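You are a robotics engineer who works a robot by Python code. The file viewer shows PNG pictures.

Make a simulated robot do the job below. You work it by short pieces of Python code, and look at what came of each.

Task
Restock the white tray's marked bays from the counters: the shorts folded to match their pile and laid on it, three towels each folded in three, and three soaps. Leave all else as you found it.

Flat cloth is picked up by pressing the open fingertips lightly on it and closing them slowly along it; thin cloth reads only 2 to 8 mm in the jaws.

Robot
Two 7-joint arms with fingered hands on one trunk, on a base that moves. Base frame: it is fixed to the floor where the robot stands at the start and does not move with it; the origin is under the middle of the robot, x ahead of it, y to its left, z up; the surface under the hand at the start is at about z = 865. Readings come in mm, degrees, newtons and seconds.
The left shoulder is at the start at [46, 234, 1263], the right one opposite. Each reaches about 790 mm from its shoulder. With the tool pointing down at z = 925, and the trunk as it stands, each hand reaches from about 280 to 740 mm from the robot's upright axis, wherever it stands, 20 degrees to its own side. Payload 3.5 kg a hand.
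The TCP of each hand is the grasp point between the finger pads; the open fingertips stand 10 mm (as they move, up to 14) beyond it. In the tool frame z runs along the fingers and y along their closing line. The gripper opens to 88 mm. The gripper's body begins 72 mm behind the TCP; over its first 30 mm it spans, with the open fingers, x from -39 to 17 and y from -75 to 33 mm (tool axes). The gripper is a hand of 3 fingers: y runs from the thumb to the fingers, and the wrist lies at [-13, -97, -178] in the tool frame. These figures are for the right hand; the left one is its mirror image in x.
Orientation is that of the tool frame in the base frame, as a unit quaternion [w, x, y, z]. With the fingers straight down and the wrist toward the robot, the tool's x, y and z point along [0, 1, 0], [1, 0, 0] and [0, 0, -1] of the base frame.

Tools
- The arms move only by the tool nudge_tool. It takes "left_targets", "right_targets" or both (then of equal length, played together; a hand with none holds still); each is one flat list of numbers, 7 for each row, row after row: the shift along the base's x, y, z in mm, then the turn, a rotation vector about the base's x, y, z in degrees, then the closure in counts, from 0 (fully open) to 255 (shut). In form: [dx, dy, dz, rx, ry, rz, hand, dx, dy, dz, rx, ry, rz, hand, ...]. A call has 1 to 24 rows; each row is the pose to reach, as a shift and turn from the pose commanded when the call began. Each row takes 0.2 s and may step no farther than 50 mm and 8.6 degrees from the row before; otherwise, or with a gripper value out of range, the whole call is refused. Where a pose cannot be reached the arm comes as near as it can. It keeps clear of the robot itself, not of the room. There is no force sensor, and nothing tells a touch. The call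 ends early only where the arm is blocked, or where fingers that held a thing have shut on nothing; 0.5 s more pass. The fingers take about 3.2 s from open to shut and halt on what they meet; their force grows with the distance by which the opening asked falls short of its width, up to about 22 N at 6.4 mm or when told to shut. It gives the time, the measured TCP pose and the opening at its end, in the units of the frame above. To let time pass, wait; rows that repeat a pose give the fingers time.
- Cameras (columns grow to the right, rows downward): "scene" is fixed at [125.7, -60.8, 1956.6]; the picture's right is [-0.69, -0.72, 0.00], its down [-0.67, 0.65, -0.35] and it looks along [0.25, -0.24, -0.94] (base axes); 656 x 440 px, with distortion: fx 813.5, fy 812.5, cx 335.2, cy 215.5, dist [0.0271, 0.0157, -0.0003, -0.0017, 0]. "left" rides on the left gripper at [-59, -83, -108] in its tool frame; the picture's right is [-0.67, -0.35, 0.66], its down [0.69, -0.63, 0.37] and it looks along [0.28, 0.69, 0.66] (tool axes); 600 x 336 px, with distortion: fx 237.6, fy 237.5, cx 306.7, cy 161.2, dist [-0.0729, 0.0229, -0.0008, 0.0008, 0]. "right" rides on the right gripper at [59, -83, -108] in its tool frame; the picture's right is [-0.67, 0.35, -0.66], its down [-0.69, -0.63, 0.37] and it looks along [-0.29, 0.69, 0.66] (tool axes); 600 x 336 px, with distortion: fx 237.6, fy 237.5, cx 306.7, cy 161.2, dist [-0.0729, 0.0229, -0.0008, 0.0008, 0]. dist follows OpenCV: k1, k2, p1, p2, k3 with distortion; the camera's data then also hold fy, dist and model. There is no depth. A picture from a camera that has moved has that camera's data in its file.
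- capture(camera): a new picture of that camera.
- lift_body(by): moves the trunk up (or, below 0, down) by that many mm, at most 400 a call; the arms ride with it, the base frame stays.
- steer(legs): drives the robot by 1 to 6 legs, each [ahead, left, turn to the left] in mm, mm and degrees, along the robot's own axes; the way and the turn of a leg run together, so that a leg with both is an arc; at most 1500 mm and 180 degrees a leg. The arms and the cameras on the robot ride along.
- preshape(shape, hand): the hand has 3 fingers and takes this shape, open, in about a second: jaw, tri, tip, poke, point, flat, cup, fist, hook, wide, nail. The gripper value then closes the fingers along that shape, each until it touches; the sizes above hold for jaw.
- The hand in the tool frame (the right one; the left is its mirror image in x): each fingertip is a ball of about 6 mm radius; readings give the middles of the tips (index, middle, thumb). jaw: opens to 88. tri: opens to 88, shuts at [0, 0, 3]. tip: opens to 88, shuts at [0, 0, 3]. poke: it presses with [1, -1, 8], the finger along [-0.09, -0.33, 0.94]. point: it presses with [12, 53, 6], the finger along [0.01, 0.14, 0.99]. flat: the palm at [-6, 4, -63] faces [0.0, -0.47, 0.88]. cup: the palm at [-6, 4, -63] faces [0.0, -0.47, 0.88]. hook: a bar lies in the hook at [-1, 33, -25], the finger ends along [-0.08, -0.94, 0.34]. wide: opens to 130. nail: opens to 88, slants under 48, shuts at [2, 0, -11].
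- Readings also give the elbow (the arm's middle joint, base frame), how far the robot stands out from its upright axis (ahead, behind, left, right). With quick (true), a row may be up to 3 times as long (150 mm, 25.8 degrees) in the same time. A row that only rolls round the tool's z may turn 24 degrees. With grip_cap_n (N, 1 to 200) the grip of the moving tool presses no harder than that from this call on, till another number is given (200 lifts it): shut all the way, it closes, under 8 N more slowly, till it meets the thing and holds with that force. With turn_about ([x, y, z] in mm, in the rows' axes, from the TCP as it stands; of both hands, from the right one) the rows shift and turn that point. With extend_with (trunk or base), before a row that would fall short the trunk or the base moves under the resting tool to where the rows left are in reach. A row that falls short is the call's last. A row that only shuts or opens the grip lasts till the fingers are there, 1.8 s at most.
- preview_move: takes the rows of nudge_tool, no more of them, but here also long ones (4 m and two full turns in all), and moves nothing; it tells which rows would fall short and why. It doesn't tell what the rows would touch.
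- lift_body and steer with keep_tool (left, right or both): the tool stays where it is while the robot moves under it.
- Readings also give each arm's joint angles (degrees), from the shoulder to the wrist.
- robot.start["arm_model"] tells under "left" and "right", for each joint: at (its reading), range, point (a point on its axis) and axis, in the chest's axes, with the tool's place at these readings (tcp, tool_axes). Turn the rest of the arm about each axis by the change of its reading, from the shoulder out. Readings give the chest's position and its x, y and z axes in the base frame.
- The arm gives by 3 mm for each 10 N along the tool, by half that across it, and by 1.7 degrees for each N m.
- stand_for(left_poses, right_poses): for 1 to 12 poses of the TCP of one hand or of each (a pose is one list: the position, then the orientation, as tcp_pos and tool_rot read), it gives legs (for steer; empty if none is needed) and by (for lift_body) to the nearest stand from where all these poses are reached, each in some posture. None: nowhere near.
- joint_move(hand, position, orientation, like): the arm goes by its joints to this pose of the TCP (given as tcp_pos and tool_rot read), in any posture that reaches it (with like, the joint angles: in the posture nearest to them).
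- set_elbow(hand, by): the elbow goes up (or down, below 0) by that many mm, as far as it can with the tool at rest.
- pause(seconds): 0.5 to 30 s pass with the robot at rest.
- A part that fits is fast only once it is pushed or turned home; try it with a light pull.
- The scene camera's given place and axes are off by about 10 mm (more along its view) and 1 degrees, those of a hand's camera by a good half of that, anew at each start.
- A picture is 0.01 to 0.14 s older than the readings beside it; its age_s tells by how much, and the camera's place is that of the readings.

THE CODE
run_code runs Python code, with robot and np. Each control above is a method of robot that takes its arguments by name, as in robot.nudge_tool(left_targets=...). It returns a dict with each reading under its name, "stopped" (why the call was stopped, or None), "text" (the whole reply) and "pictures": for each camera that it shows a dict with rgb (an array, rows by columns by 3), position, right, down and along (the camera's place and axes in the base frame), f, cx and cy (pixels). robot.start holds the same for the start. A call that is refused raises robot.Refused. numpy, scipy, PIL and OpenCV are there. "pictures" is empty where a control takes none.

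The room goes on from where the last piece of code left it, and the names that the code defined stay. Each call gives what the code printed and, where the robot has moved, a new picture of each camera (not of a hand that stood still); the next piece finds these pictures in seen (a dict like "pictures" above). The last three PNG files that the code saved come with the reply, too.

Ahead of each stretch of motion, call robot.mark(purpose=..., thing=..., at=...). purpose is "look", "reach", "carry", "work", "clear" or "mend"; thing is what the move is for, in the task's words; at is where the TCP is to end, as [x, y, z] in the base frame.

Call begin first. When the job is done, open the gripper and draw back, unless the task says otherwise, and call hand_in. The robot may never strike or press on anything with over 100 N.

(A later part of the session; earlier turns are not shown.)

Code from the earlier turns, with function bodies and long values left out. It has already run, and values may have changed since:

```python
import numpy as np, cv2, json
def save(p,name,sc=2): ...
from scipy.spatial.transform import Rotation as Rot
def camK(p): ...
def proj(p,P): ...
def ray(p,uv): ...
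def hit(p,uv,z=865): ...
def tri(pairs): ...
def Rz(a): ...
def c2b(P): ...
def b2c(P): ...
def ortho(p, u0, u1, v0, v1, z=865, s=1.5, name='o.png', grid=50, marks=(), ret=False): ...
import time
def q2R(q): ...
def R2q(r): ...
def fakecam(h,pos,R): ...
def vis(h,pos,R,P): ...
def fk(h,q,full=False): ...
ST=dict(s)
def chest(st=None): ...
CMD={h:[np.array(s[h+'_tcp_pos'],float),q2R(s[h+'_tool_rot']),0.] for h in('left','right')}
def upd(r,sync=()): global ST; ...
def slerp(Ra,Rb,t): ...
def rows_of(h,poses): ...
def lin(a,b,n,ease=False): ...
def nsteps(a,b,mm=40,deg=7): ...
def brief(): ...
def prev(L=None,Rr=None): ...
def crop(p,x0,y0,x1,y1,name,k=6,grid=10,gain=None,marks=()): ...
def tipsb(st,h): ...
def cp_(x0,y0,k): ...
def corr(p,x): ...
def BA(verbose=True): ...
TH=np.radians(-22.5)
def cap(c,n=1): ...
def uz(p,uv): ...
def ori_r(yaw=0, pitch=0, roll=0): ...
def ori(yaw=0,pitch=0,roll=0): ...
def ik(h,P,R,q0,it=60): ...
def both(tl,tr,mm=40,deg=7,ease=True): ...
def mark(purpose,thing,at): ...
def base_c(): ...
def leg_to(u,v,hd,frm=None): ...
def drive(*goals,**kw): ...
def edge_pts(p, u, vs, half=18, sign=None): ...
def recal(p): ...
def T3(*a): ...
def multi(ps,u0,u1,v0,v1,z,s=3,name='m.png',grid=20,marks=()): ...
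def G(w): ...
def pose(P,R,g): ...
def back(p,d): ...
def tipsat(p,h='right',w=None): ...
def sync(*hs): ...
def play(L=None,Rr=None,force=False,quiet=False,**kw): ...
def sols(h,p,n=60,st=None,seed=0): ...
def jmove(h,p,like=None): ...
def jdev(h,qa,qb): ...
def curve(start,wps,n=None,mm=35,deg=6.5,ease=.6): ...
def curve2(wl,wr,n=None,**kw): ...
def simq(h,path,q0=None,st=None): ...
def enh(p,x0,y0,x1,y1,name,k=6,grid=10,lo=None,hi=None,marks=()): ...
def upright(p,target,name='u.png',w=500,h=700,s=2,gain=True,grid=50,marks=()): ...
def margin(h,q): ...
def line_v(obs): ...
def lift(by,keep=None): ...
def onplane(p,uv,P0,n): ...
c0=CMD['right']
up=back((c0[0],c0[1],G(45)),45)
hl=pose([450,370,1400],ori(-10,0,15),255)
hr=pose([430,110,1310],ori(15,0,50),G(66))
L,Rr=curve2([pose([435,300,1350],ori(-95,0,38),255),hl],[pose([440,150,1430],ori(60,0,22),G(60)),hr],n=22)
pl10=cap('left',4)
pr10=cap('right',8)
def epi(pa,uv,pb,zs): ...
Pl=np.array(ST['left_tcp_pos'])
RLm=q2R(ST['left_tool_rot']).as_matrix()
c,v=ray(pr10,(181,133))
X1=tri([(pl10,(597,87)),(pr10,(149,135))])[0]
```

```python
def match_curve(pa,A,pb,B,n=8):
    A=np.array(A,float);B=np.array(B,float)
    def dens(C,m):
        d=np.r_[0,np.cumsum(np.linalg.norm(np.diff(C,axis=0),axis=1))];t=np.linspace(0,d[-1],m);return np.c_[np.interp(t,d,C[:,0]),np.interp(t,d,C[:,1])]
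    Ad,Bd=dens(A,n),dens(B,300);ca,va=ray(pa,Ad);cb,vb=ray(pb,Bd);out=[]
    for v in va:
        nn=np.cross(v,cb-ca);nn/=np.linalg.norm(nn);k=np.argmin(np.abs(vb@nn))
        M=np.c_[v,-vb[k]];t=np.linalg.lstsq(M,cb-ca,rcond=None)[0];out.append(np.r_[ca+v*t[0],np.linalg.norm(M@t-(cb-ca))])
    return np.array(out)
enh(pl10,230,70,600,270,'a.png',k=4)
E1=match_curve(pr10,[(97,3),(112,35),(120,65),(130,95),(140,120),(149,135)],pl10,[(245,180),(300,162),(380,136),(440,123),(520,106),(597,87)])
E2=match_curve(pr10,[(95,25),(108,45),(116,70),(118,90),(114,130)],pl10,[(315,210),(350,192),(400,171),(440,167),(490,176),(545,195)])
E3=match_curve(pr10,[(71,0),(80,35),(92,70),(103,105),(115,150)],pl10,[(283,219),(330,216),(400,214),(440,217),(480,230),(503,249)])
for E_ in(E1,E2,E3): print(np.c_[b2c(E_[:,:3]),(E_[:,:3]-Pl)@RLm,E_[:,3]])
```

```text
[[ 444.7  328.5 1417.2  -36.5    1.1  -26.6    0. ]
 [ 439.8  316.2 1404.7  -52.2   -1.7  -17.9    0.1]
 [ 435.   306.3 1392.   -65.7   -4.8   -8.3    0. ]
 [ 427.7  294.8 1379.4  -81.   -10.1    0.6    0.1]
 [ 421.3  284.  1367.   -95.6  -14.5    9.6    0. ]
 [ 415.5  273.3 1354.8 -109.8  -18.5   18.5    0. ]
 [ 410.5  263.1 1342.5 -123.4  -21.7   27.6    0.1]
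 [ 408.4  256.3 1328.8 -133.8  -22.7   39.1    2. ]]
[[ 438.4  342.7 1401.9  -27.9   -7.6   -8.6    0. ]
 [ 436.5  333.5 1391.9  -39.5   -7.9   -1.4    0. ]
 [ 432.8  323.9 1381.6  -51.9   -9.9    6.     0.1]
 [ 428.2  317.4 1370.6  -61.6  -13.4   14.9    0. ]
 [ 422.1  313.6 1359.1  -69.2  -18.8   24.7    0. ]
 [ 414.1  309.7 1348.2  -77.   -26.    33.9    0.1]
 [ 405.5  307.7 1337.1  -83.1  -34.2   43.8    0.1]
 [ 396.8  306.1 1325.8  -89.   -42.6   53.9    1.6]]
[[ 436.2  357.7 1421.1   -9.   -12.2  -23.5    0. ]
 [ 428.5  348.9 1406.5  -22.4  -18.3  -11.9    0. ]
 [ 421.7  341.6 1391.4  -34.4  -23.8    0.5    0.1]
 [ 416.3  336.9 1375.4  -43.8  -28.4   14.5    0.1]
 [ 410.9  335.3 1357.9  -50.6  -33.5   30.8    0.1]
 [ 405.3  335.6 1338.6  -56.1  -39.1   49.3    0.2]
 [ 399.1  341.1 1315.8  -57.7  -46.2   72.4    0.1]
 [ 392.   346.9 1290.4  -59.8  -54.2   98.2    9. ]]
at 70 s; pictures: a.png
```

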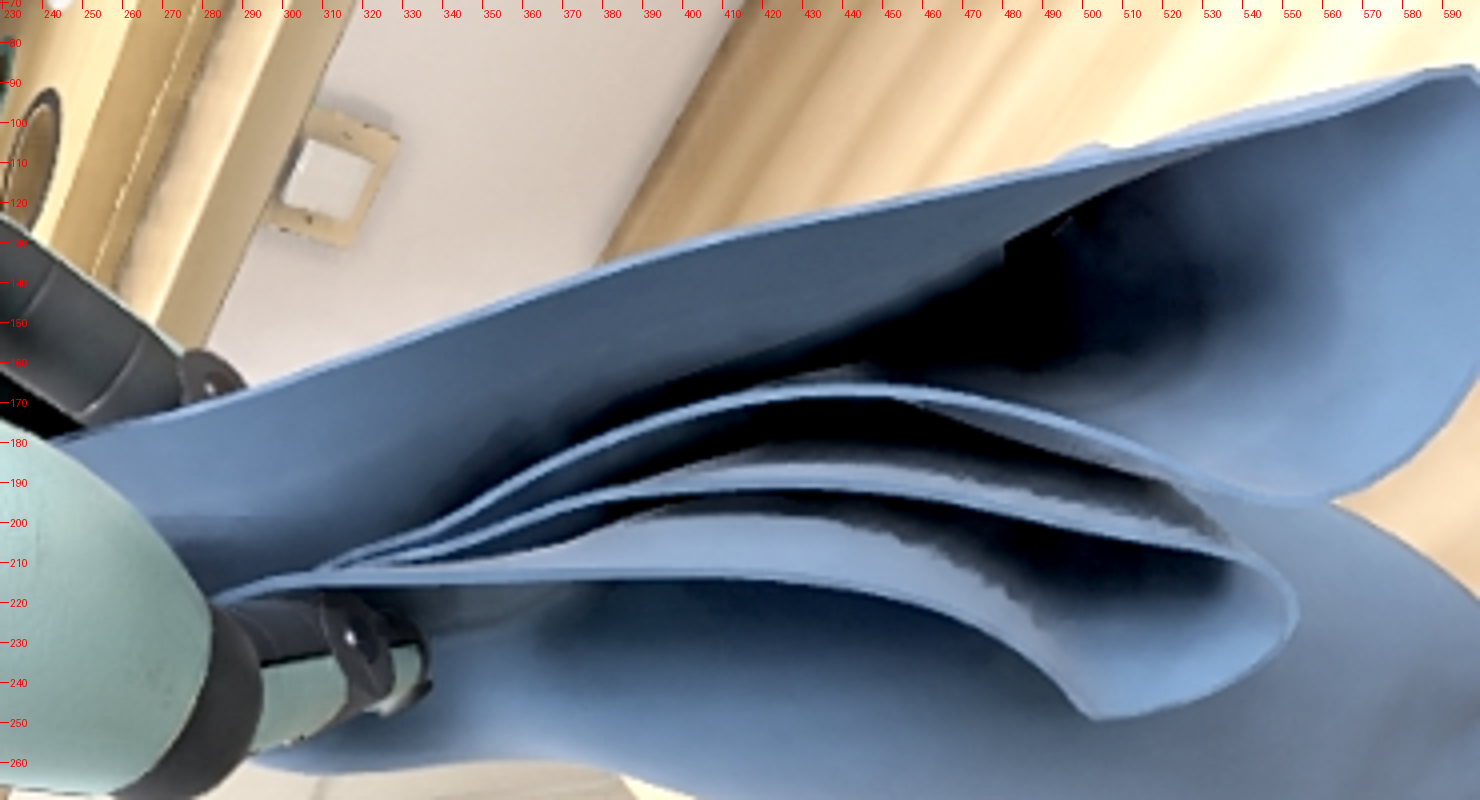

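```python
def unit(v): v=np.asarray(v,float);return v/np.linalg.norm(v)
def frame(y,z):
    y=unit(y);z=unit(z-y*(np.dot(z,y)));return Rot.from_matrix(np.c_[np.cross(y,z),y,z])
n_=unit([0.17,-0.95,0.25]);b_=unit([-0.33,-0.44,-0.84]);b_=unit(b_-n_*(b_@n_));h_=np.cross(n_,b_);print(n_,b_,h_)
mid=np.array([410.5,305,1347.])+h_*27
Plc=b2c(Pl)
def cand(Pc,dyaw,alpha,phi):
    Y=Rz(np.radians(dyaw));Rb=Rot.from_rotvec(-b_*phi,degrees=True).as_matrix()
    n2=Rb@n_;z2=Rb@(h_*np.cos(np.radians(alpha))-b_*np.sin(np.radians(alpha)))
    return pose(Pc,ori(-10+dyaw,0,15),255),(c2b(np.array(Pc)+Y@(mid-z2*4-Plc)),frame(c2b(Y@n2),c2b(Y@z2)),0)
res=[]
for Pc in ([500,370,1400],[500,450,1400],[500,520,1400],[500,300,1400],[500,200,1400]):
  for dy in(30,45,60):
    for al in(0,25):
        a,b=cand(Pc,dy,al,12)
        ql=simq('left',curve(CMD['left'],[a],n=8))[-1];qr=simq('right',curve(CMD['right'],[back(b,70),b],n=10))
        print(Pc,dy,al,'L',ql[0],ql[1],'R',qr[-1][0],[x[1] for x in qr[-3:]],b2c(b[1].as_matrix()[:,1]).round(2).tolist())
```

```text
[ 0.2 -1.   0.3] [-0.4 -0.3 -0.9] [ 0.9  0.1 -0.4]
[500, 370, 1400] 30 0 L [ 127.   47.  -89.   98.  138. -128.  131.] 0 R [  40.  -10.  -29.  126.   14. -117.  126.] [0, 0, 0] [0.77, -0.62, 0.16]
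[500, 370, 1400] 30 25 L [ 127.   47.  -89.   98.  138. -128.  131.] 0 R [ 14. -22. -28. 127. -10. -62. 100.] [0, 0, 0] [0.77, -0.62, 0.16]
[500, 370, 1400] 45 0 L [ 133.   42.  -98.   91.  148. -130.  142.] 0 R [  52.   18.  -33.  126.   40. -104.  139.] [0, 0, 0] [0.9, -0.4, 0.16]
[500, 370, 1400] 45 25 L [ 133.   42.  -98.   91.  148. -130.  142.] 0 R [ 20. -20. -15. 124.  22. -63.  84.] [0, 0, 0] [0.9, -0.4, 0.16]
[500, 370, 1400] 60 0 L [ 137.   36. -108.   84.  160. -133.  151.] 0 R [ 45.   8. -19. 118.  49. -90. 107.] [0, 0, 0] [0.98, -0.15, 0.16]
[500, 370, 1400] 60 25 L [ 137.   36. -108.   84.  160. -133.  151.] 0 R [ 28. -19.  -3. 116.  49. -69.  71.] [0, 0, 0] [0.98, -0.15, 0.16]
[500, 450, 1400] 30 0 L [ 122.   61.  -86.  107.  135. -129.  126.] 0 R [  61.    1.  -45.  114.   32. -129.  164.] [0, 0, 0] [0.77, -0.62, 0.16]
[500, 450, 1400] 30 25 L [ 122.   61.  -86.  107.  135. -129.  126.] 0 R [ 22. -22. -36. 115. -25. -64. 120.] [0, 0, 0] [0.77, -0.62, 0.16]
[500, 450, 1400] 45 0 L [ 129.   56.  -97.  101.  143. -132.  139.] 0 R [  61.   11.  -43.  114.   35. -104.  148.] [0, 0, 0] [0.9, -0.4, 0.16]
[500, 450, 1400] 45 25 L [ 129.   56.  -97.  101.  143. -132.  139.] 0 R [ 25. -21. -25. 114.   3. -56.  97.] [0, 0, 0] [0.9, -0.4, 0.16]
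[500, 450, 1400] 60 0 L [ 135.   50. -107.   94.  153. -134.  150.] 0 R [ 52.   3. -28. 109.  38. -86. 113.] [0, 0, 0] [0.98, -0.15, 0.16]
[500, 450, 1400] 60 25 L [ 135.   50. -107.   94.  153. -134.  150.] 0 R [ 30. -22. -13. 107.  35. -57.  75.] [0, 0, 0] [0.98, -0.15, 0.16]
[500, 520, 1400] 30 0 L [ 116.   72.  -81.  111.  131. -129.  118.] 0 R [  67.   -8.  -47.   99.   26. -124.  164.] [0, 0, 0] [0.77, -0.62, 0.16]
[500, 520, 1400] 30 25 L [ 116.   72.  -81.  111.  131. -129.  118.] 0 R [ 34. -22. -42. 101. -30. -71. 139.] [0, 0, 0] [0.77, -0.62, 0.16]
[500, 520, 1400] 45 0 L [ 124.   67.  -94.  106.  139. -134.  134.] 0 R [  70.    4.  -49.  102.   32. -101.  154.] [0, 0, 0] [0.9, -0.4, 0.16]
[500, 520, 1400] 45 25 L [ 124.   67.  -94.  106.  139. -134.  134.] 0 R [ 32. -22. -32. 102. -11. -53. 114.] [0, 0, 0] [0.9, -0.4, 0.16]
[500, 520, 1400] 60 0 L [ 131.   62. -105.   99.  148. -136.  146.] 0 R [ 59.  -3. -34.  98.  31. -81. 119.] [0, 0, 0] [0.98, -0.15, 0.16]
[500, 520, 1400] 60 25 L [ 131.   62. -105.   99.  148. -136.  146.] 0 R [ 36. -22. -21.  97.  20. -47.  86.] [0, 0, 0] [0.98, -0.15, 0.16]
[500, 300, 1400] 30 0 L [ 130.   34.  -90.   87.  141. -127.  133.] 0 R [  33.  -15.  -16.  135.   16. -114.  106.] [9, 0, 0] [0.77, -0.62, 0.16]
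[500, 300, 1400] 30 25 L [ 130.   34.  -90.   87.  141. -127.  133.] 0 R [ 12. -22. -16. 136.   8. -65.  87.] [10, 0, 0] [0.77, -0.62, 0.16]
[500, 300, 1400] 45 0 L [ 135.   29.  -99.   79.  153. -130.  143.] 0 R [  43.   22.  -21.  132.   47. -102.  129.] [0, 0, 0] [0.9, -0.4, 0.16]
[500, 300, 1400] 45 25 L [ 135.   29.  -99.   79.  153. -130.  143.] 0 R [ 20. -17.  -3. 130.  38. -72.  79.] [0, 0, 0] [0.9, -0.4, 0.16]
[500, 300, 1400] 60 0 L [ 134.   26. -100.   72.  163. -141.  159.] 12 R [ 40.  13.  -9. 123.  60. -94. 101.] [0, 0, 0] [0.98, -0.15, 0.16]
[500, 300, 1400] 60 25 L [ 134.   26. -100.   72.  163. -141.  159.] 12 R [ 28. -13.   6. 120.  63. -78.  72.] [0, 0, 0] [0.98, -0.15, 0.16]
[500, 200, 1400] 30 0 L [ 133.   15.  -90.   64.  144. -129.  130.] 0 R [  33.   14.   -5.  143.   47. -120.  124.] [26, 12, 0] [0.77, -0.62, 0.16]
[500, 200, 1400] 30 25 L [ 133.   15.  -90.   64.  144. -129.  130.] 0 R [ 15.   6.  -3. 142.  28. -71. 105.] [22, 8, 0] [0.77, -0.62, 0.16]
[500, 200, 1400] 45 0 L [ 137.    8. -100.   52.  160. -136.  140.] 0 R [  33.   24.   -0.  135.   62. -101.  112.] [0, 0, 0] [0.9, -0.4, 0.16]
[500, 200, 1400] 45 25 L [ 137.    8. -100.   52.  160. -136.  140.] 0 R [ 23. -10.  17. 133.  61. -83.  77.] [0, 0, 0] [0.9, -0.4, 0.16]
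[500, 200, 1400] 60 0 L [ 127.    4.  -83.   43.  163. -163.  170.] 27 R [ 35.  19.   7. 124.  78. -98.  92.] [0, 0, 0] [0.98, -0.15, 0.16]
[500, 200, 1400] 60 25 L [ 127.    4.  -83.   43.  163. -163.  170.] 27 R [ 28.  -3.  20. 121.  82. -86.  74.] [0, 0, 0] [0.98, -0.15, 0.16]
at 70 s; pictures: none, as the robot has not moved
```

```python
a,b=cand([435,370,1400],52,12,8)
print(b2c(b[0]),b2c(b[1].as_matrix().T).round(2).tolist())
L,Rr=curve2([a],[back(b,110)],n=16)
print(prev(L,Rr),simq('left',L)[-1],simq('right',Rr)[-1]);print(prev(L+[a],Rr+[b]))
mark('reach','shorts',b[0])
r=play(L,Rr)
upd(robot.pause(seconds=2))
pl11=cap('left',1);pr11=cap('right',3)
save(pl11,'a.png',2.5);save(pr11,'b.png',2.5)
```

```text
[ 474.   315.1 1336.6] [[-0.09, 0.29, 0.95], [0.92, -0.34, 0.19], [0.38, 0.9, -0.23]]
right hand would fall short: row 8, 9, 10, 11, 12, 13, 14, 15, 16 (row 8: joint 4 at its end (1 is at the shoulder); short by 5.0 mm and 2.0 degrees; the last pose is in reach with the trunk moved by -100.0 mm; with extend_with the robot looks for a place from which the rows are in reach) (array([ 142.,   43., -104.,  102.,  160., -129.,  154.]), 0, array([ 272.,  540., 1622.])) (array([  30.,   -5.,    0.,  143.,   59., -107.,  101.]), 43, array([ 255.,   77., 1099.]))
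right hand would fall short: row 8, 9, 10, 11, 12, 13, 14, 15, 16, 17 (row 8: joint 4 at its end (1 is at the shoulder); short by 5.0 mm and 2.0 degrees; another posture of the arm reaches the last pose; with extend_with the robot looks for a place from which the rows are in reach)
Traceback (most recent call last):
  File "code49", line 7, in <module>
    r=play(L,Rr)
  File "code21", line 11, in play
    if not t.startswith('every row'): raise RuntimeError('NOT MOVED: '+t)
                                      ^^^^^^^^^^^^^^^^^^^^^^^^^^^^^^^^^^^
RuntimeError: NOT MOVED: right hand would fall short: row 8, 9, 10, 11, 12, 13, 14, 15, 16 (row 8: joint 4 at its end (1 is at the shoulder); short by 5.0 mm and 2.0 degrees; the last pose is in reach with the trunk moved by -100.0 mm; with extend_with the robot looks for a place from which the rows are in reach)
at 70 s; pictures: scene
```

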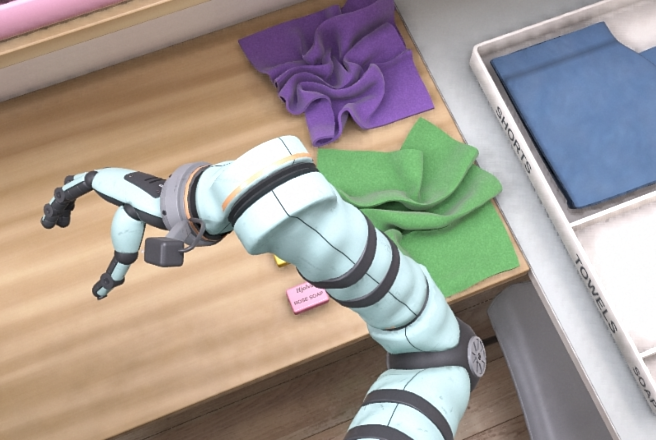

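```python
for Pc,dy in(([455,440,1400],52),([455,480,1390],52),([455,440,1380],55)):
    a,b=cand(Pc,dy,8,8)
    L,Rr=curve2([a],[back(b,90)],n=16)
    print(b2c(b[0]),prev(L+[a],Rr+[b])[:230],simq('left',L)[-1],simq('right',Rr)[-1])
```

```text
[ 494.   385.2 1336.9] every row is in reach (array([ 138.,   55., -103.,  107.,  153., -132.,  150.]), 0, array([ 272.,  603., 1603.])) (array([  28.,  -21.,  -20.,  139.,   26., -105.,   98.]), 0, array([ 223.,  163., 1110.]))
[ 494.   425.2 1326.9] every row is in reach (array([ 135.,   62., -103.,  111.,  150., -133.,  149.]), 0, array([ 266.,  640., 1587.])) (array([  41.,    2.,  -35.,  135.,   27., -104.,  130.]), 0, array([ 301.,   67., 1132.]))
[ 496.8  387.3 1316.9] every row is in reach (array([ 136.,   54., -105.,  108.,  153., -130.,  153.]), 0, array([ 279.,  600., 1599.])) (array([ 34.,   3., -26., 138.,  34., -98., 118.]), 0, array([ 276.,   49., 1109.]))
at 70 s; pictures: scene
```

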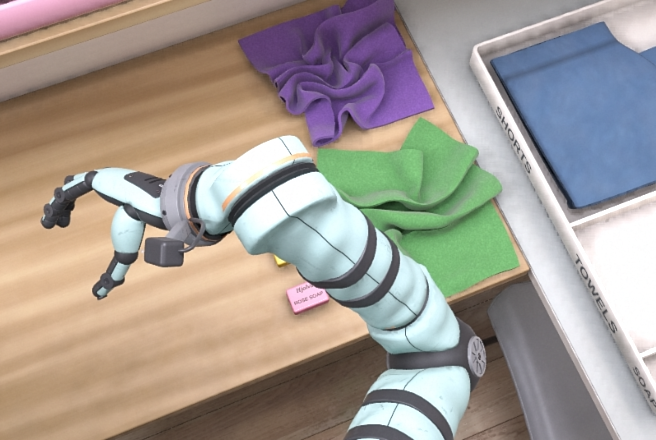

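```python
a,b=cand([455,480,1390],52,8,8)
L,Rr=curve2([a],[back(b,90)],n=17)
mark('reach','shorts',b[0])
r=play(L,Rr)
upd(robot.pause(seconds=1.5))
pl11=cap('left',1);pr11=cap('right',3)
save(pl11,'a.png',2.5);save(pr11,'b.png',2.5)
```

```text
t=74.4 left c=[ 454.9  480.3 1391.5] err=[-0.1  0.3  1.5] 0.1deg w=0.0 q=[138, 62, -106, 112, 149, -129, 146]
   right c=[ 458.7  348.4 1354.2] err=[-0.4  1.7  0.6] 0.5deg w=83.0 q=[48, 8, -38, 135, 31, -108, 142]
at 76 s; pictures: scene, right, left, a.png, b.png
```

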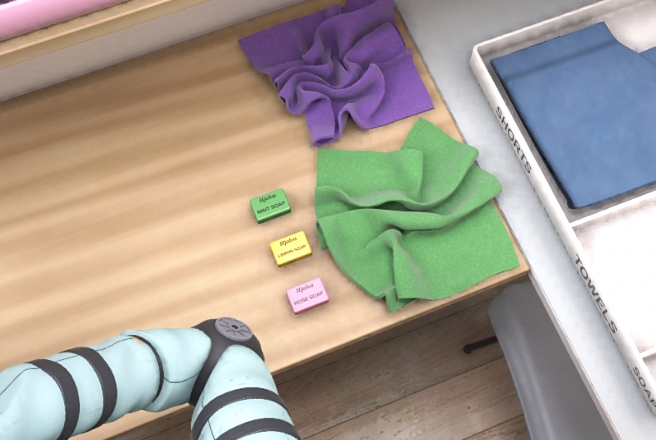

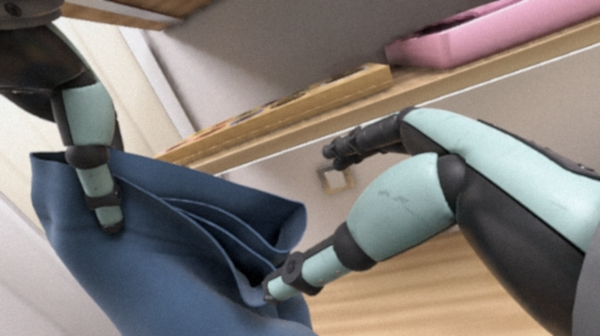

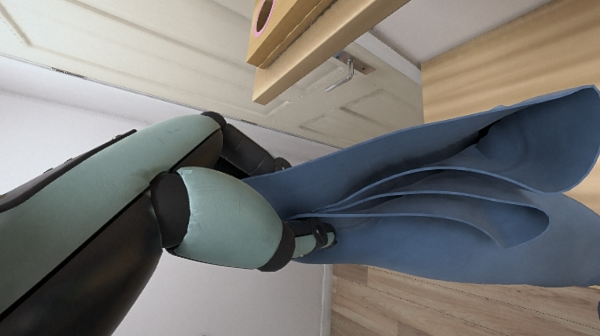

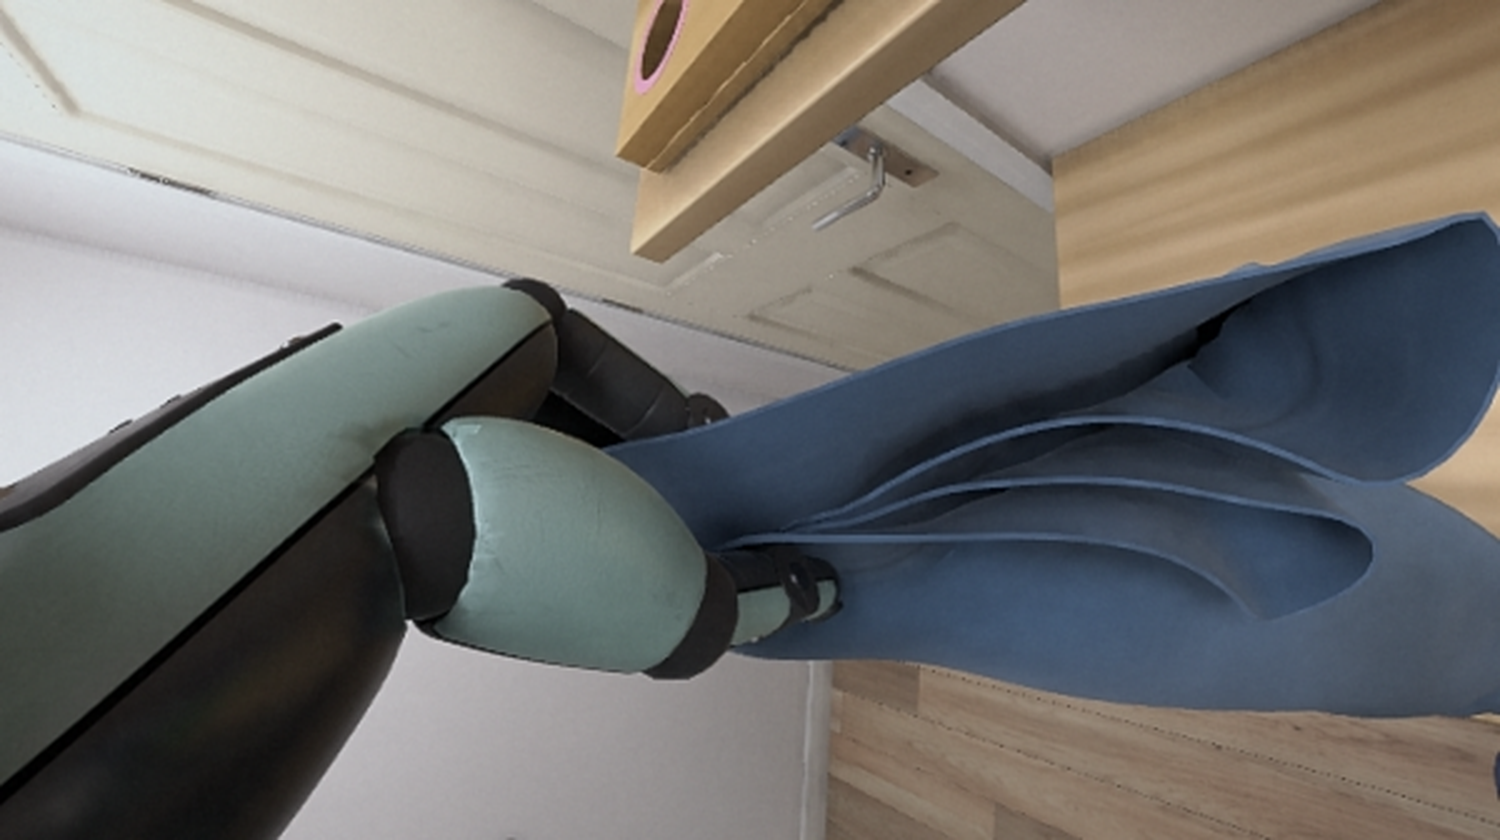

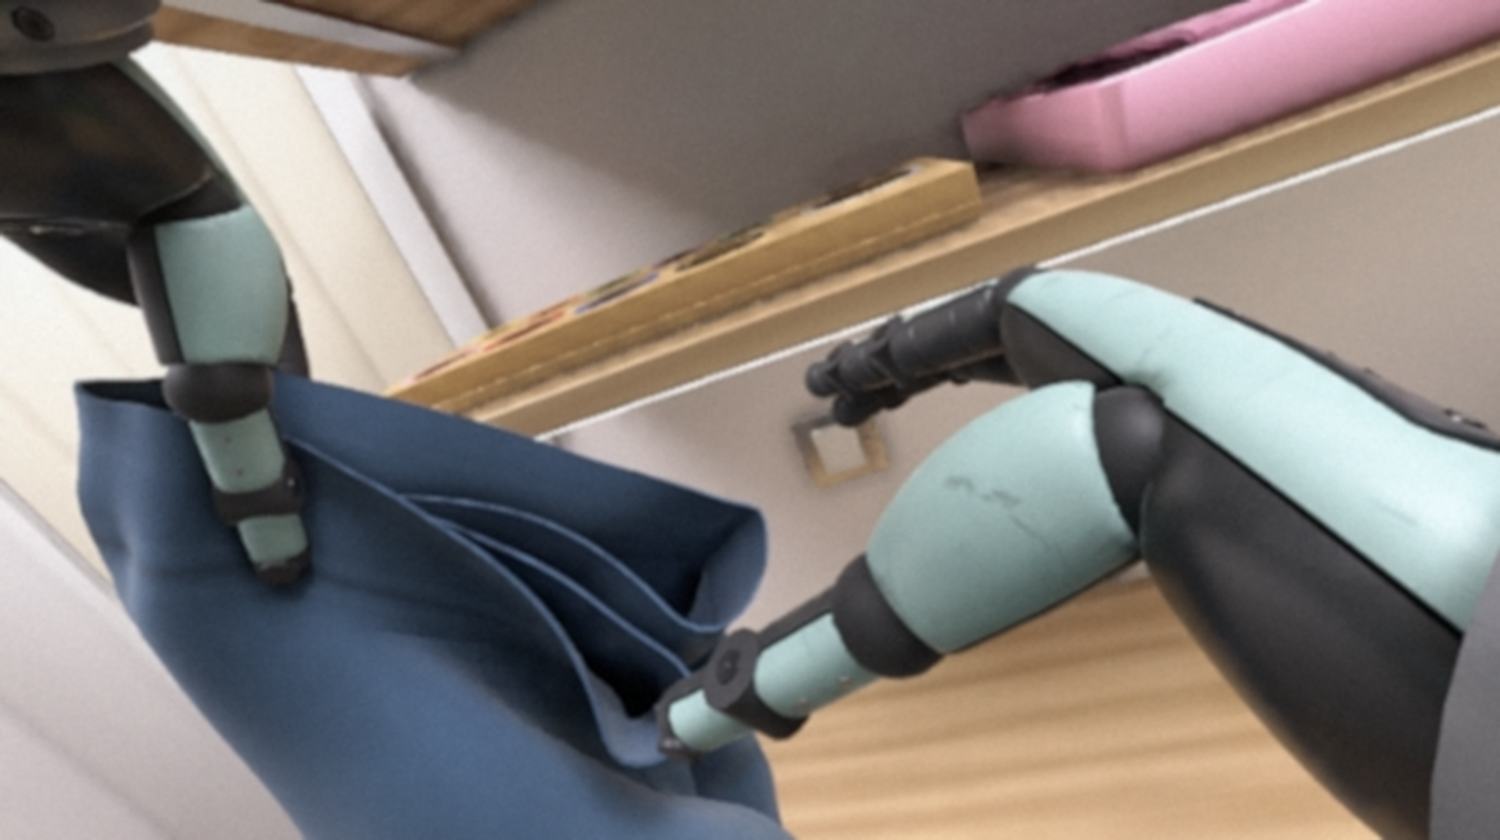

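```python
pl11=cap('left',2);pr11=cap('right',4)
Rb=b[1].as_matrix()
E1=match_curve(pr11,[(160,161),(215,176),(260,192),(299,203)],pl11,[(245,180),(300,162),(380,136),(440,123),(520,105),(593,87)],n=6)
E2=match_curve(pr11,[(180,199),(205,203),(230,215),(255,235),(275,251),(288,252)],pl11,[(315,210),(350,192),(400,171),(440,167),(490,174),(550,193),(580,185)],n=6)
E3=match_curve(pr11,[(150,193),(190,221),(215,243),(232,268),(240,295),(250,306)],pl11,[(283,219),(330,215),(400,214),(440,217),(480,229),(505,247)],n=6)
for E_ in(E1,E2,E3): print(np.c_[(E_[:,:3]-b[0])@Rb,E_[:,3]])
X,e=tri([(pl11,(593,87)),(pr11,(302,204))]);print('c1',(X-b[0])@Rb,e)
X,e=tri([(pl11,(505,247)),(pr11,(248,305))]);print('c2',(X-b[0])@Rb,e)
print('left tcp',(np.array(ST['left_tcp_pos'])-b[0])@Rb)
enh(pr11,120,140,340,336,'a.png',k=6,marks=proj(pr11,tipsat(b)))
```

```text
[[ 85.1  -2.6  -4.9   0.1]
 [ 67.1   5.5  -8.2   0.1]
 [ 47.8  12.7 -14.6   0.1]
 [ 26.1  20.1 -18.5   0.1]
 [  3.1  28.2 -23.7   0.2]
 [-21.6  37.7 -29.8   0.1]]
[[ 55.8 -14.   -1.5   0.1]
 [ 40.7  -7.3  -8.    0.1]
 [ 23.2  -5.5 -14.7   0.1]
 [  4.7  -6.9 -19.3   0. ]
 [-12.7 -10.2 -26.7   0.1]
 [-30.9  -6.5 -31.6   0.1]]
[[ 73.1 -27.5 -13.4   0. ]
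 [ 53.3 -27.  -14.7   0. ]
 [ 32.4 -27.9 -16.9   0. ]
 [ 11.8 -32.6 -20.5   0.1]
 [ -7.7 -41.8 -20.4   0. ]
 [-31.7 -49.1 -12.1   3.2]]
c1 [-24.9  38.8 -28.8] [0.8746952464229659, 0.8746952464229484]
c2 [-29.1 -50.1 -12. ] [1.05004153613828, 1.050041536138233]
left tcp [ 82.2 -42.2  13.8]
at 76 s; pictures: a.png
```

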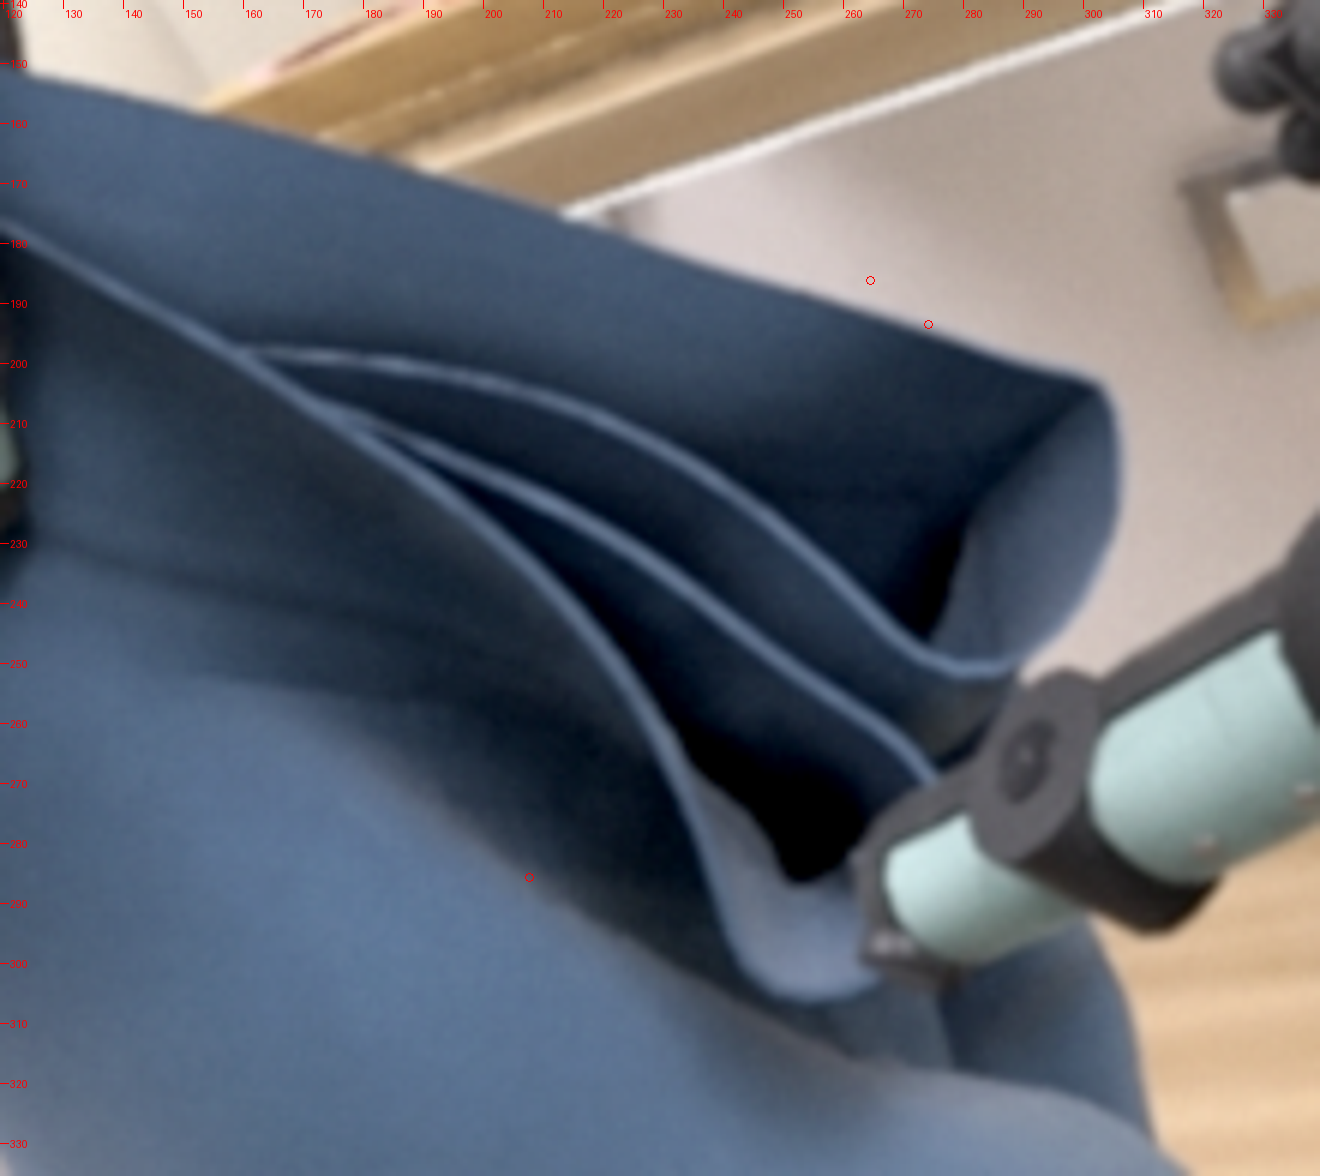

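```python
gC=(b[0]+Rb@np.array([-1,-4,4.]),b[1],0)
Rr=curve(CMD['right'],[back(gC,50),gC],n=6)
mark('reach','shorts',gC[0])
r=play(Rr=Rr)
pl12=cap('left',1);pr12=cap('right',2)
enh(pr12,100,100,400,336,'a.png',k=4);enh(pl12,300,40,600,336,'b.png',k=4)
```

```text
t=78.2 left c=[ 455.1  480.7 1390.9] err=[0.1 0.7 0.9] 0.1deg w=0.0 q=[138, 62, -106, 112, 149, -129, 146]
   right c=[ 491.6  430.1 1325.1] err=[-0.3  0.4  1.1] 0.5deg w=83.0 q=[53, 3, -47, 117, 18, -94, 144]
at 78 s; pictures: scene, right, a.png, b.png
```

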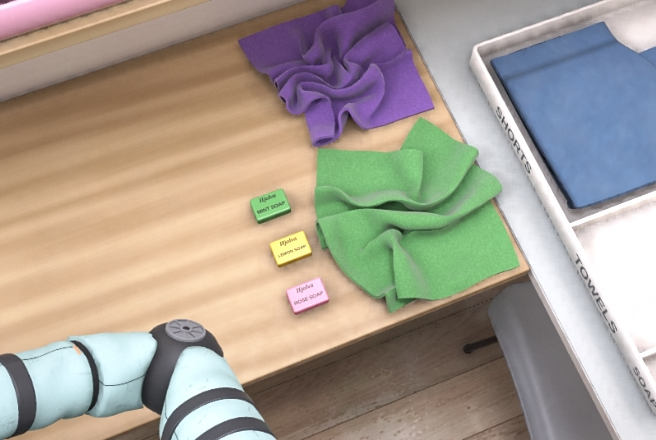

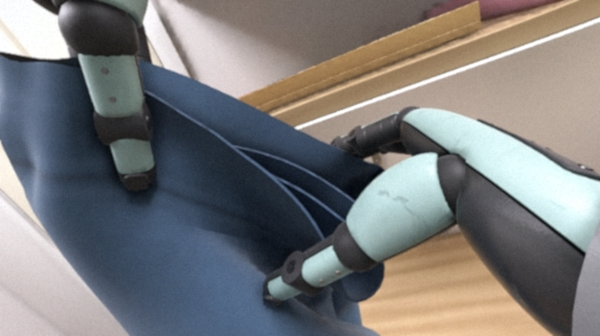

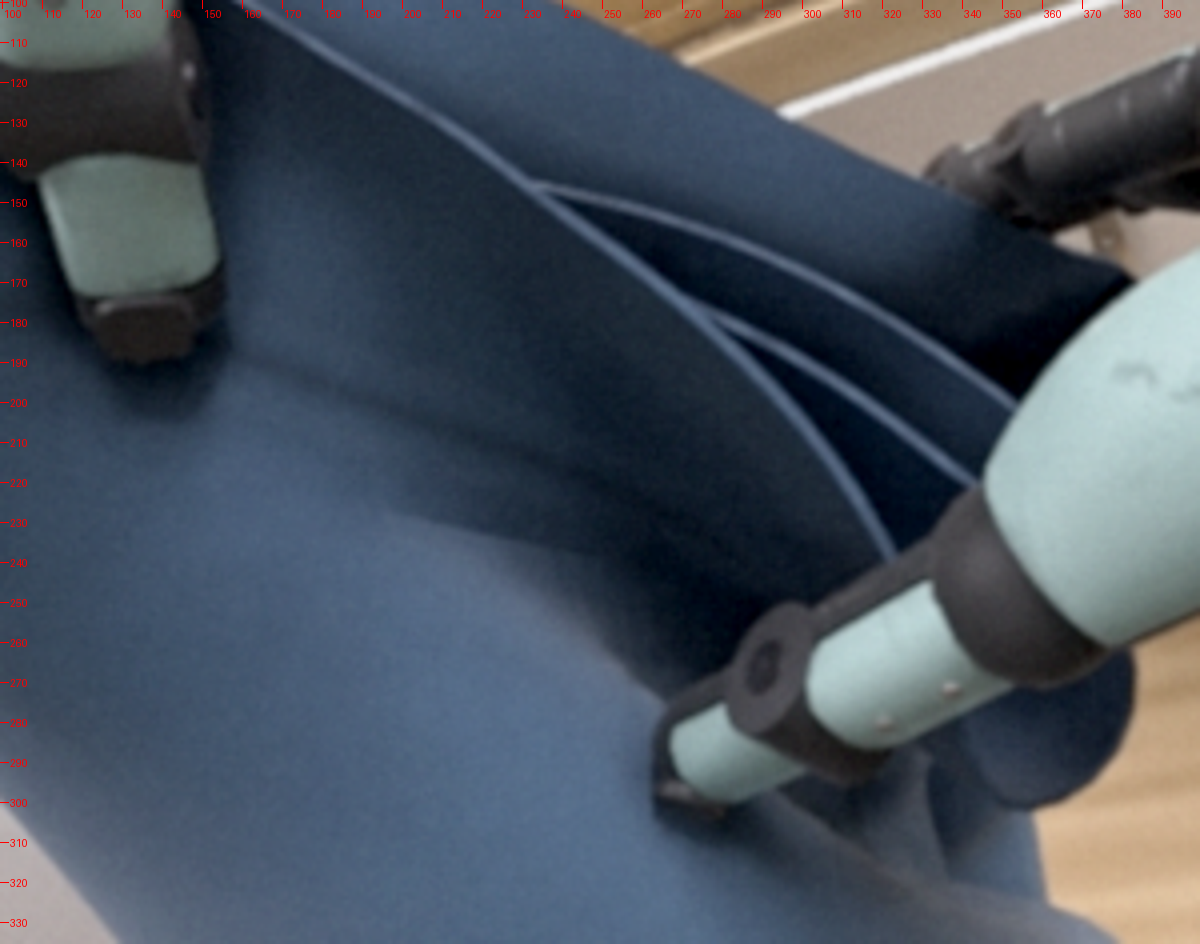

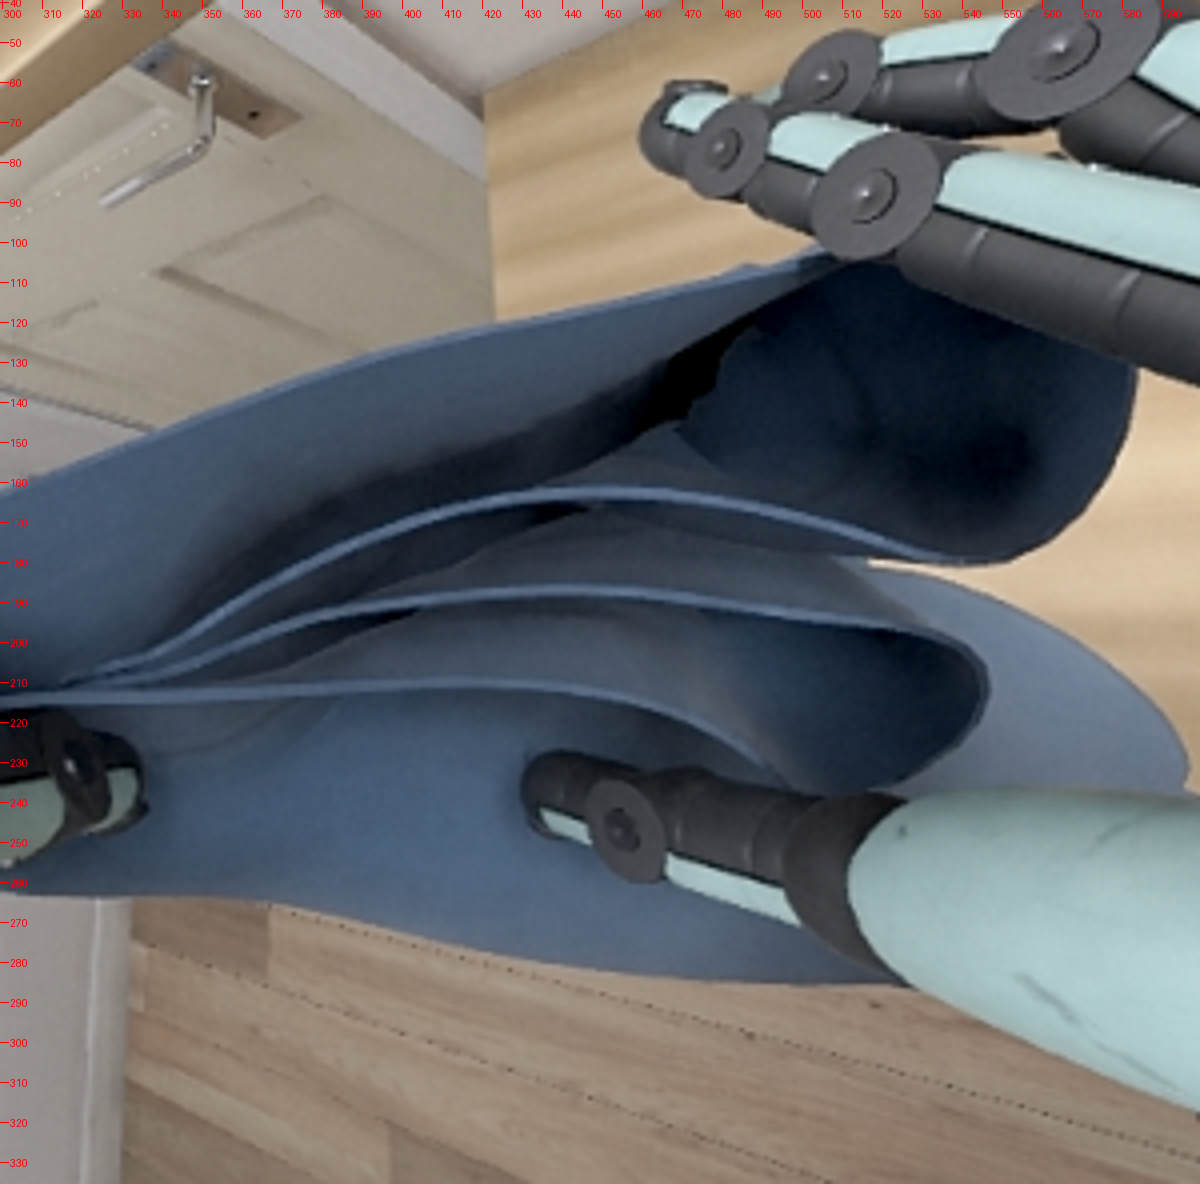

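```python
g2=back(gC,4)
r=play(Rr=[(g2[0],g2[1],30)]+[(g2[0],g2[1],g) for g in(150,255,255)])
pl12=cap('left',1);pr12=cap('right',2)
enh(pr12,100,100,400,336,'a.png',k=4);enh(pl12,300,40,600,336,'b.png',k=4)
print(ST['right_fingertips'],np.linalg.norm(np.array(ST['left_tcp_pos'])-ST['right_tcp_pos']))
```

```text
t=82.4 left c=[ 455.   480.6 1391. ] err=[0.  0.6 1. ] 0.1deg w=0.0 q=[138, 62, -106, 112, 149, -129, 146]
   right c=[ 490.   426.6 1325.9] err=[-0.4  0.3  0.7] 0.5deg w=13.0 q=[53, 4, -47, 118, 19, -95, 145]
[[4.5, 9.4, 2.6], [-8.7, 9.5, 3.0], [0.2, -4.0, -1.0]] 91.53939042838327
at 82 s; pictures: scene, right, a.png, b.png
```

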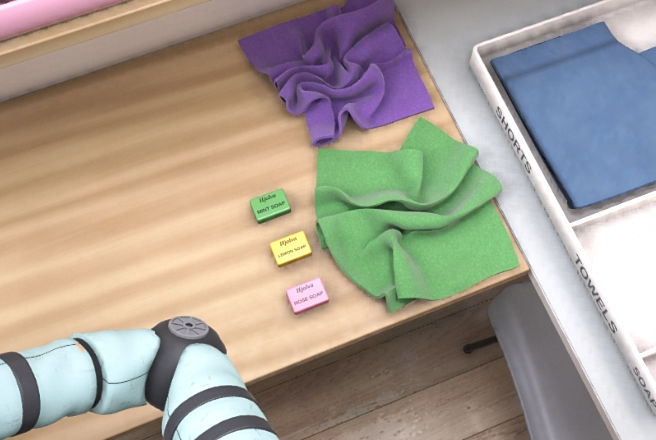

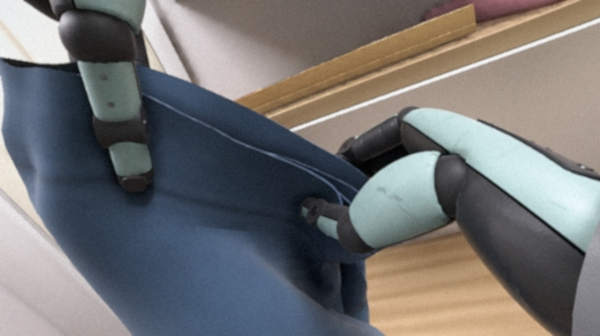

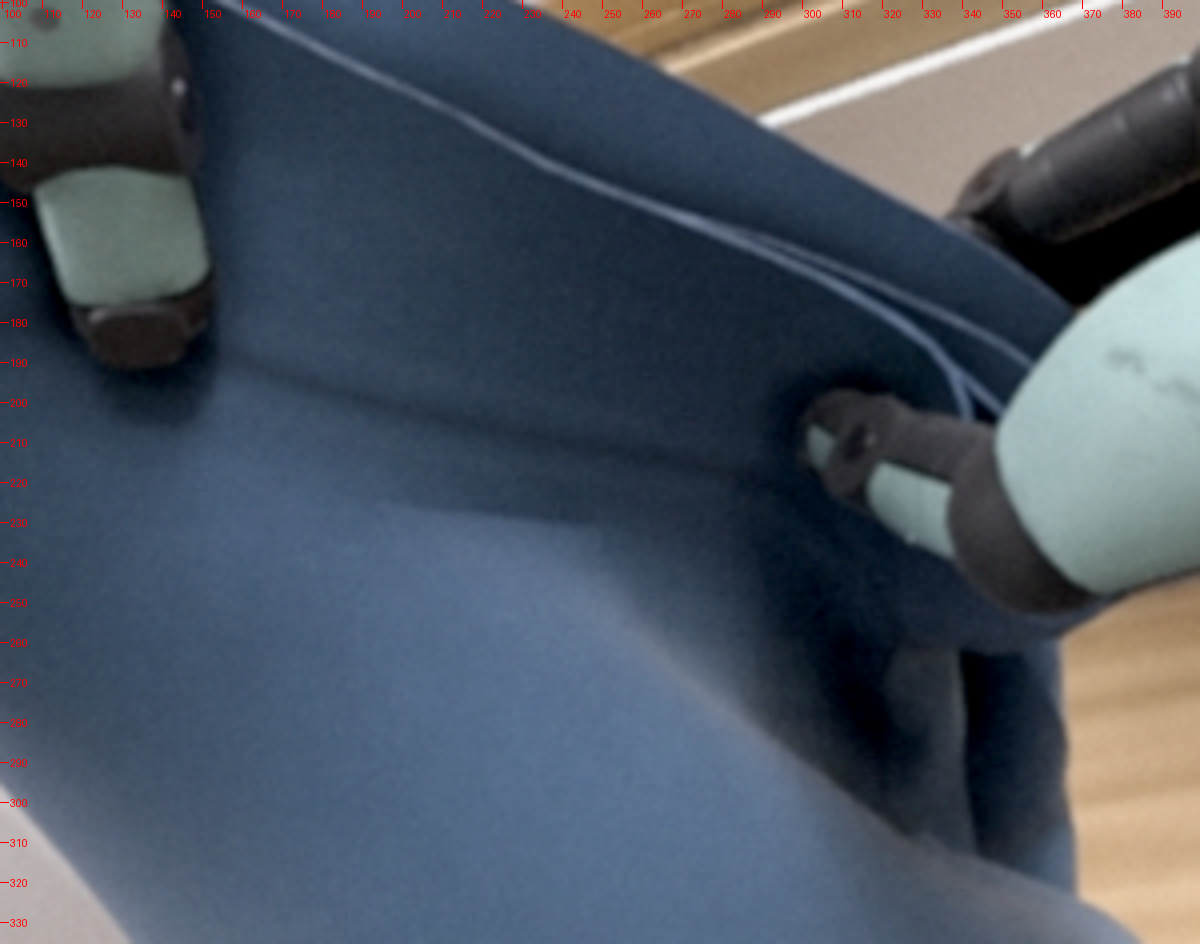

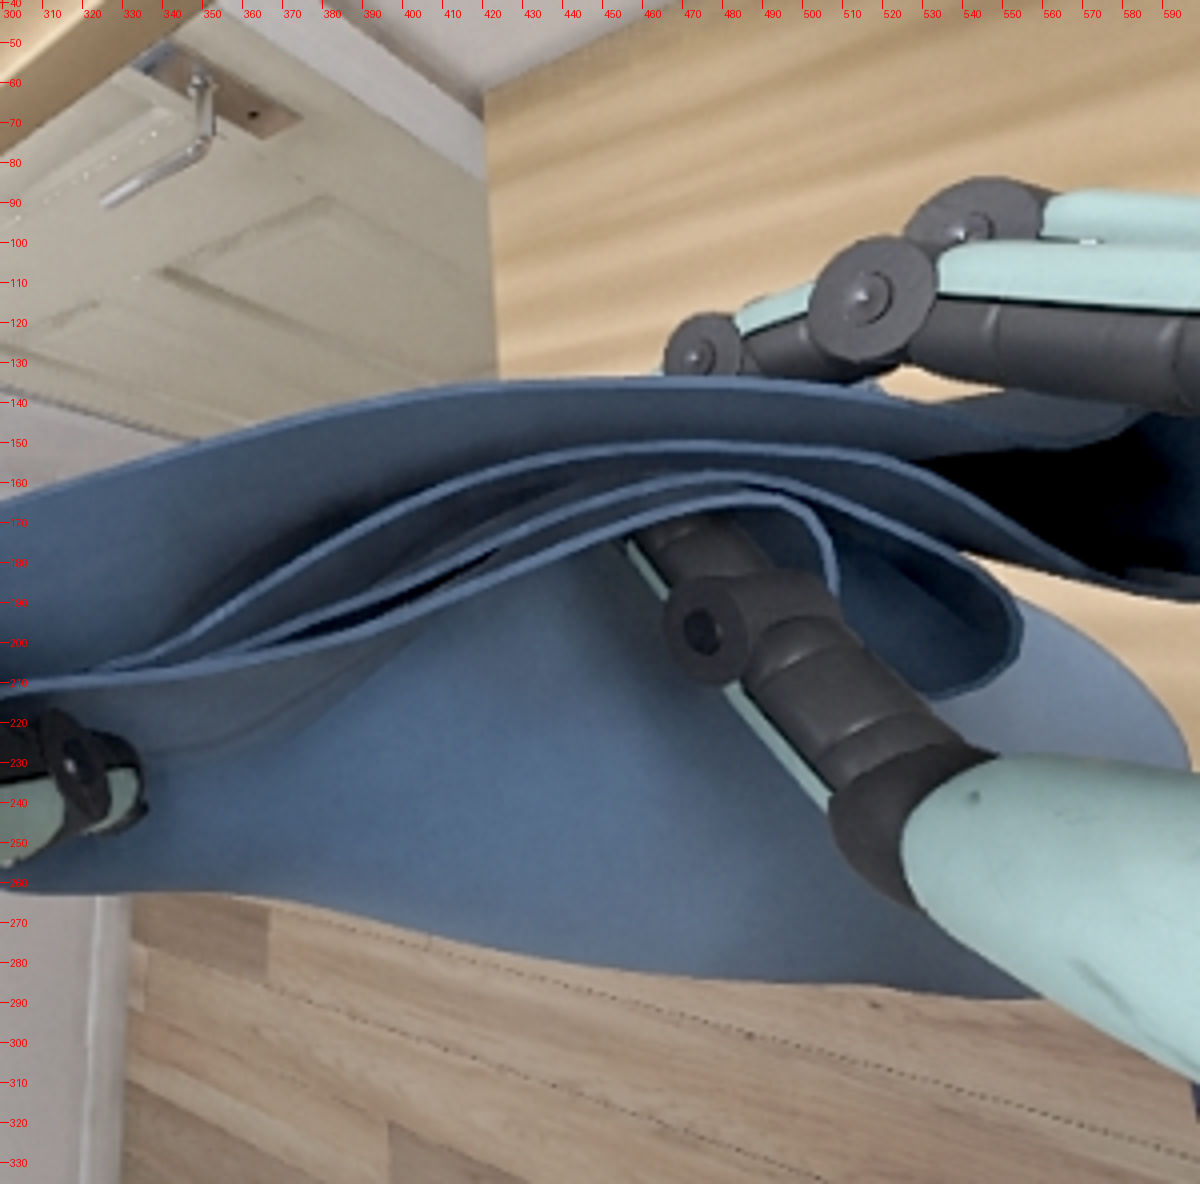

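```python
Pl=np.array(ST['left_tcp_pos']);RLm=q2R(ST['left_tool_rot']).as_matrix();Pr=np.array(ST['right_tcp_pos']);RR=q2R(ST['right_tool_rot']).as_matrix()
print((Pr-Pl)@RLm,(Pl-Pr)@RR)
def pair(C,hd,d,yawin=8,rollin=25,pitch=0,g=255,rl=None,rr=None,dz=0):
    C=np.array(C,float);lat=np.array([-np.sin(np.radians(hd)),np.cos(np.radians(hd)),0])
    Y=Rot.from_matrix(Rz(TH+np.radians(hd)))*Rot.from_euler('y',-pitch,degrees=True)
    return (c2b(C+lat*d/2+[0,0,dz/2]),Y*ori_r(-yawin,0,-(rollin if rl is None else rl)),g),(c2b(C-lat*d/2-[0,0,dz/2]),Y*ori_r(yawin,0,(rollin if rr is None else rr)),g)
def pair_path(a0,b0,a1,b1,n):
    # keeps the distance of the hands between its end values
    L=[];Rr=[];d0=a0[0]-b0[0];d1=a1[0]-b1[0];rv=Rot.align_vectors([d1],[d0])[0].as_rotvec()
    for i in range(1,n+1):
        t=i/n;t=t*t*(3-2*t)*.6+.4*t
        C=(a0[0]+b0[0])/2*(1-t)+(a1[0]+b1[0])/2*t;d=Rot.from_rotvec(rv*t).apply(unit(d0))*(np.linalg.norm(d0)*(1-t)+np.linalg.norm(d1)*t)
        L.append((C+d/2,slerp(a0[1],a1[1],t),a0[2]+(a1[2]-a0[2])*t));Rr.append((C-d/2,slerp(b0[1],b1[1],t),b0[2]+(b1[2]-b0[2])*t))
    return L,Rr
a1,b1=pair([460,190,1400],0,93,yawin=6,rl=28,rr=20)
L,Rr=pair_path(CMD['left'],CMD['right'],a1,b1,22)
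print(prev(L,Rr),simq('left',L)[-1],simq('right',Rr)[-1])
```

```text
[-78.2 -10.1  46.5] [ 81.8 -38.5  14.2]
every row is in reach (array([110.,  52., -67., 114., 108., -80., 121.]), 0, array([ 342.,  623., 1509.])) (array([  71.,   51.,  -15.,  121.,  131., -137.,  124.]), 0, array([ 350., -134., 1352.]))
at 83 s; pictures: scene, right
```

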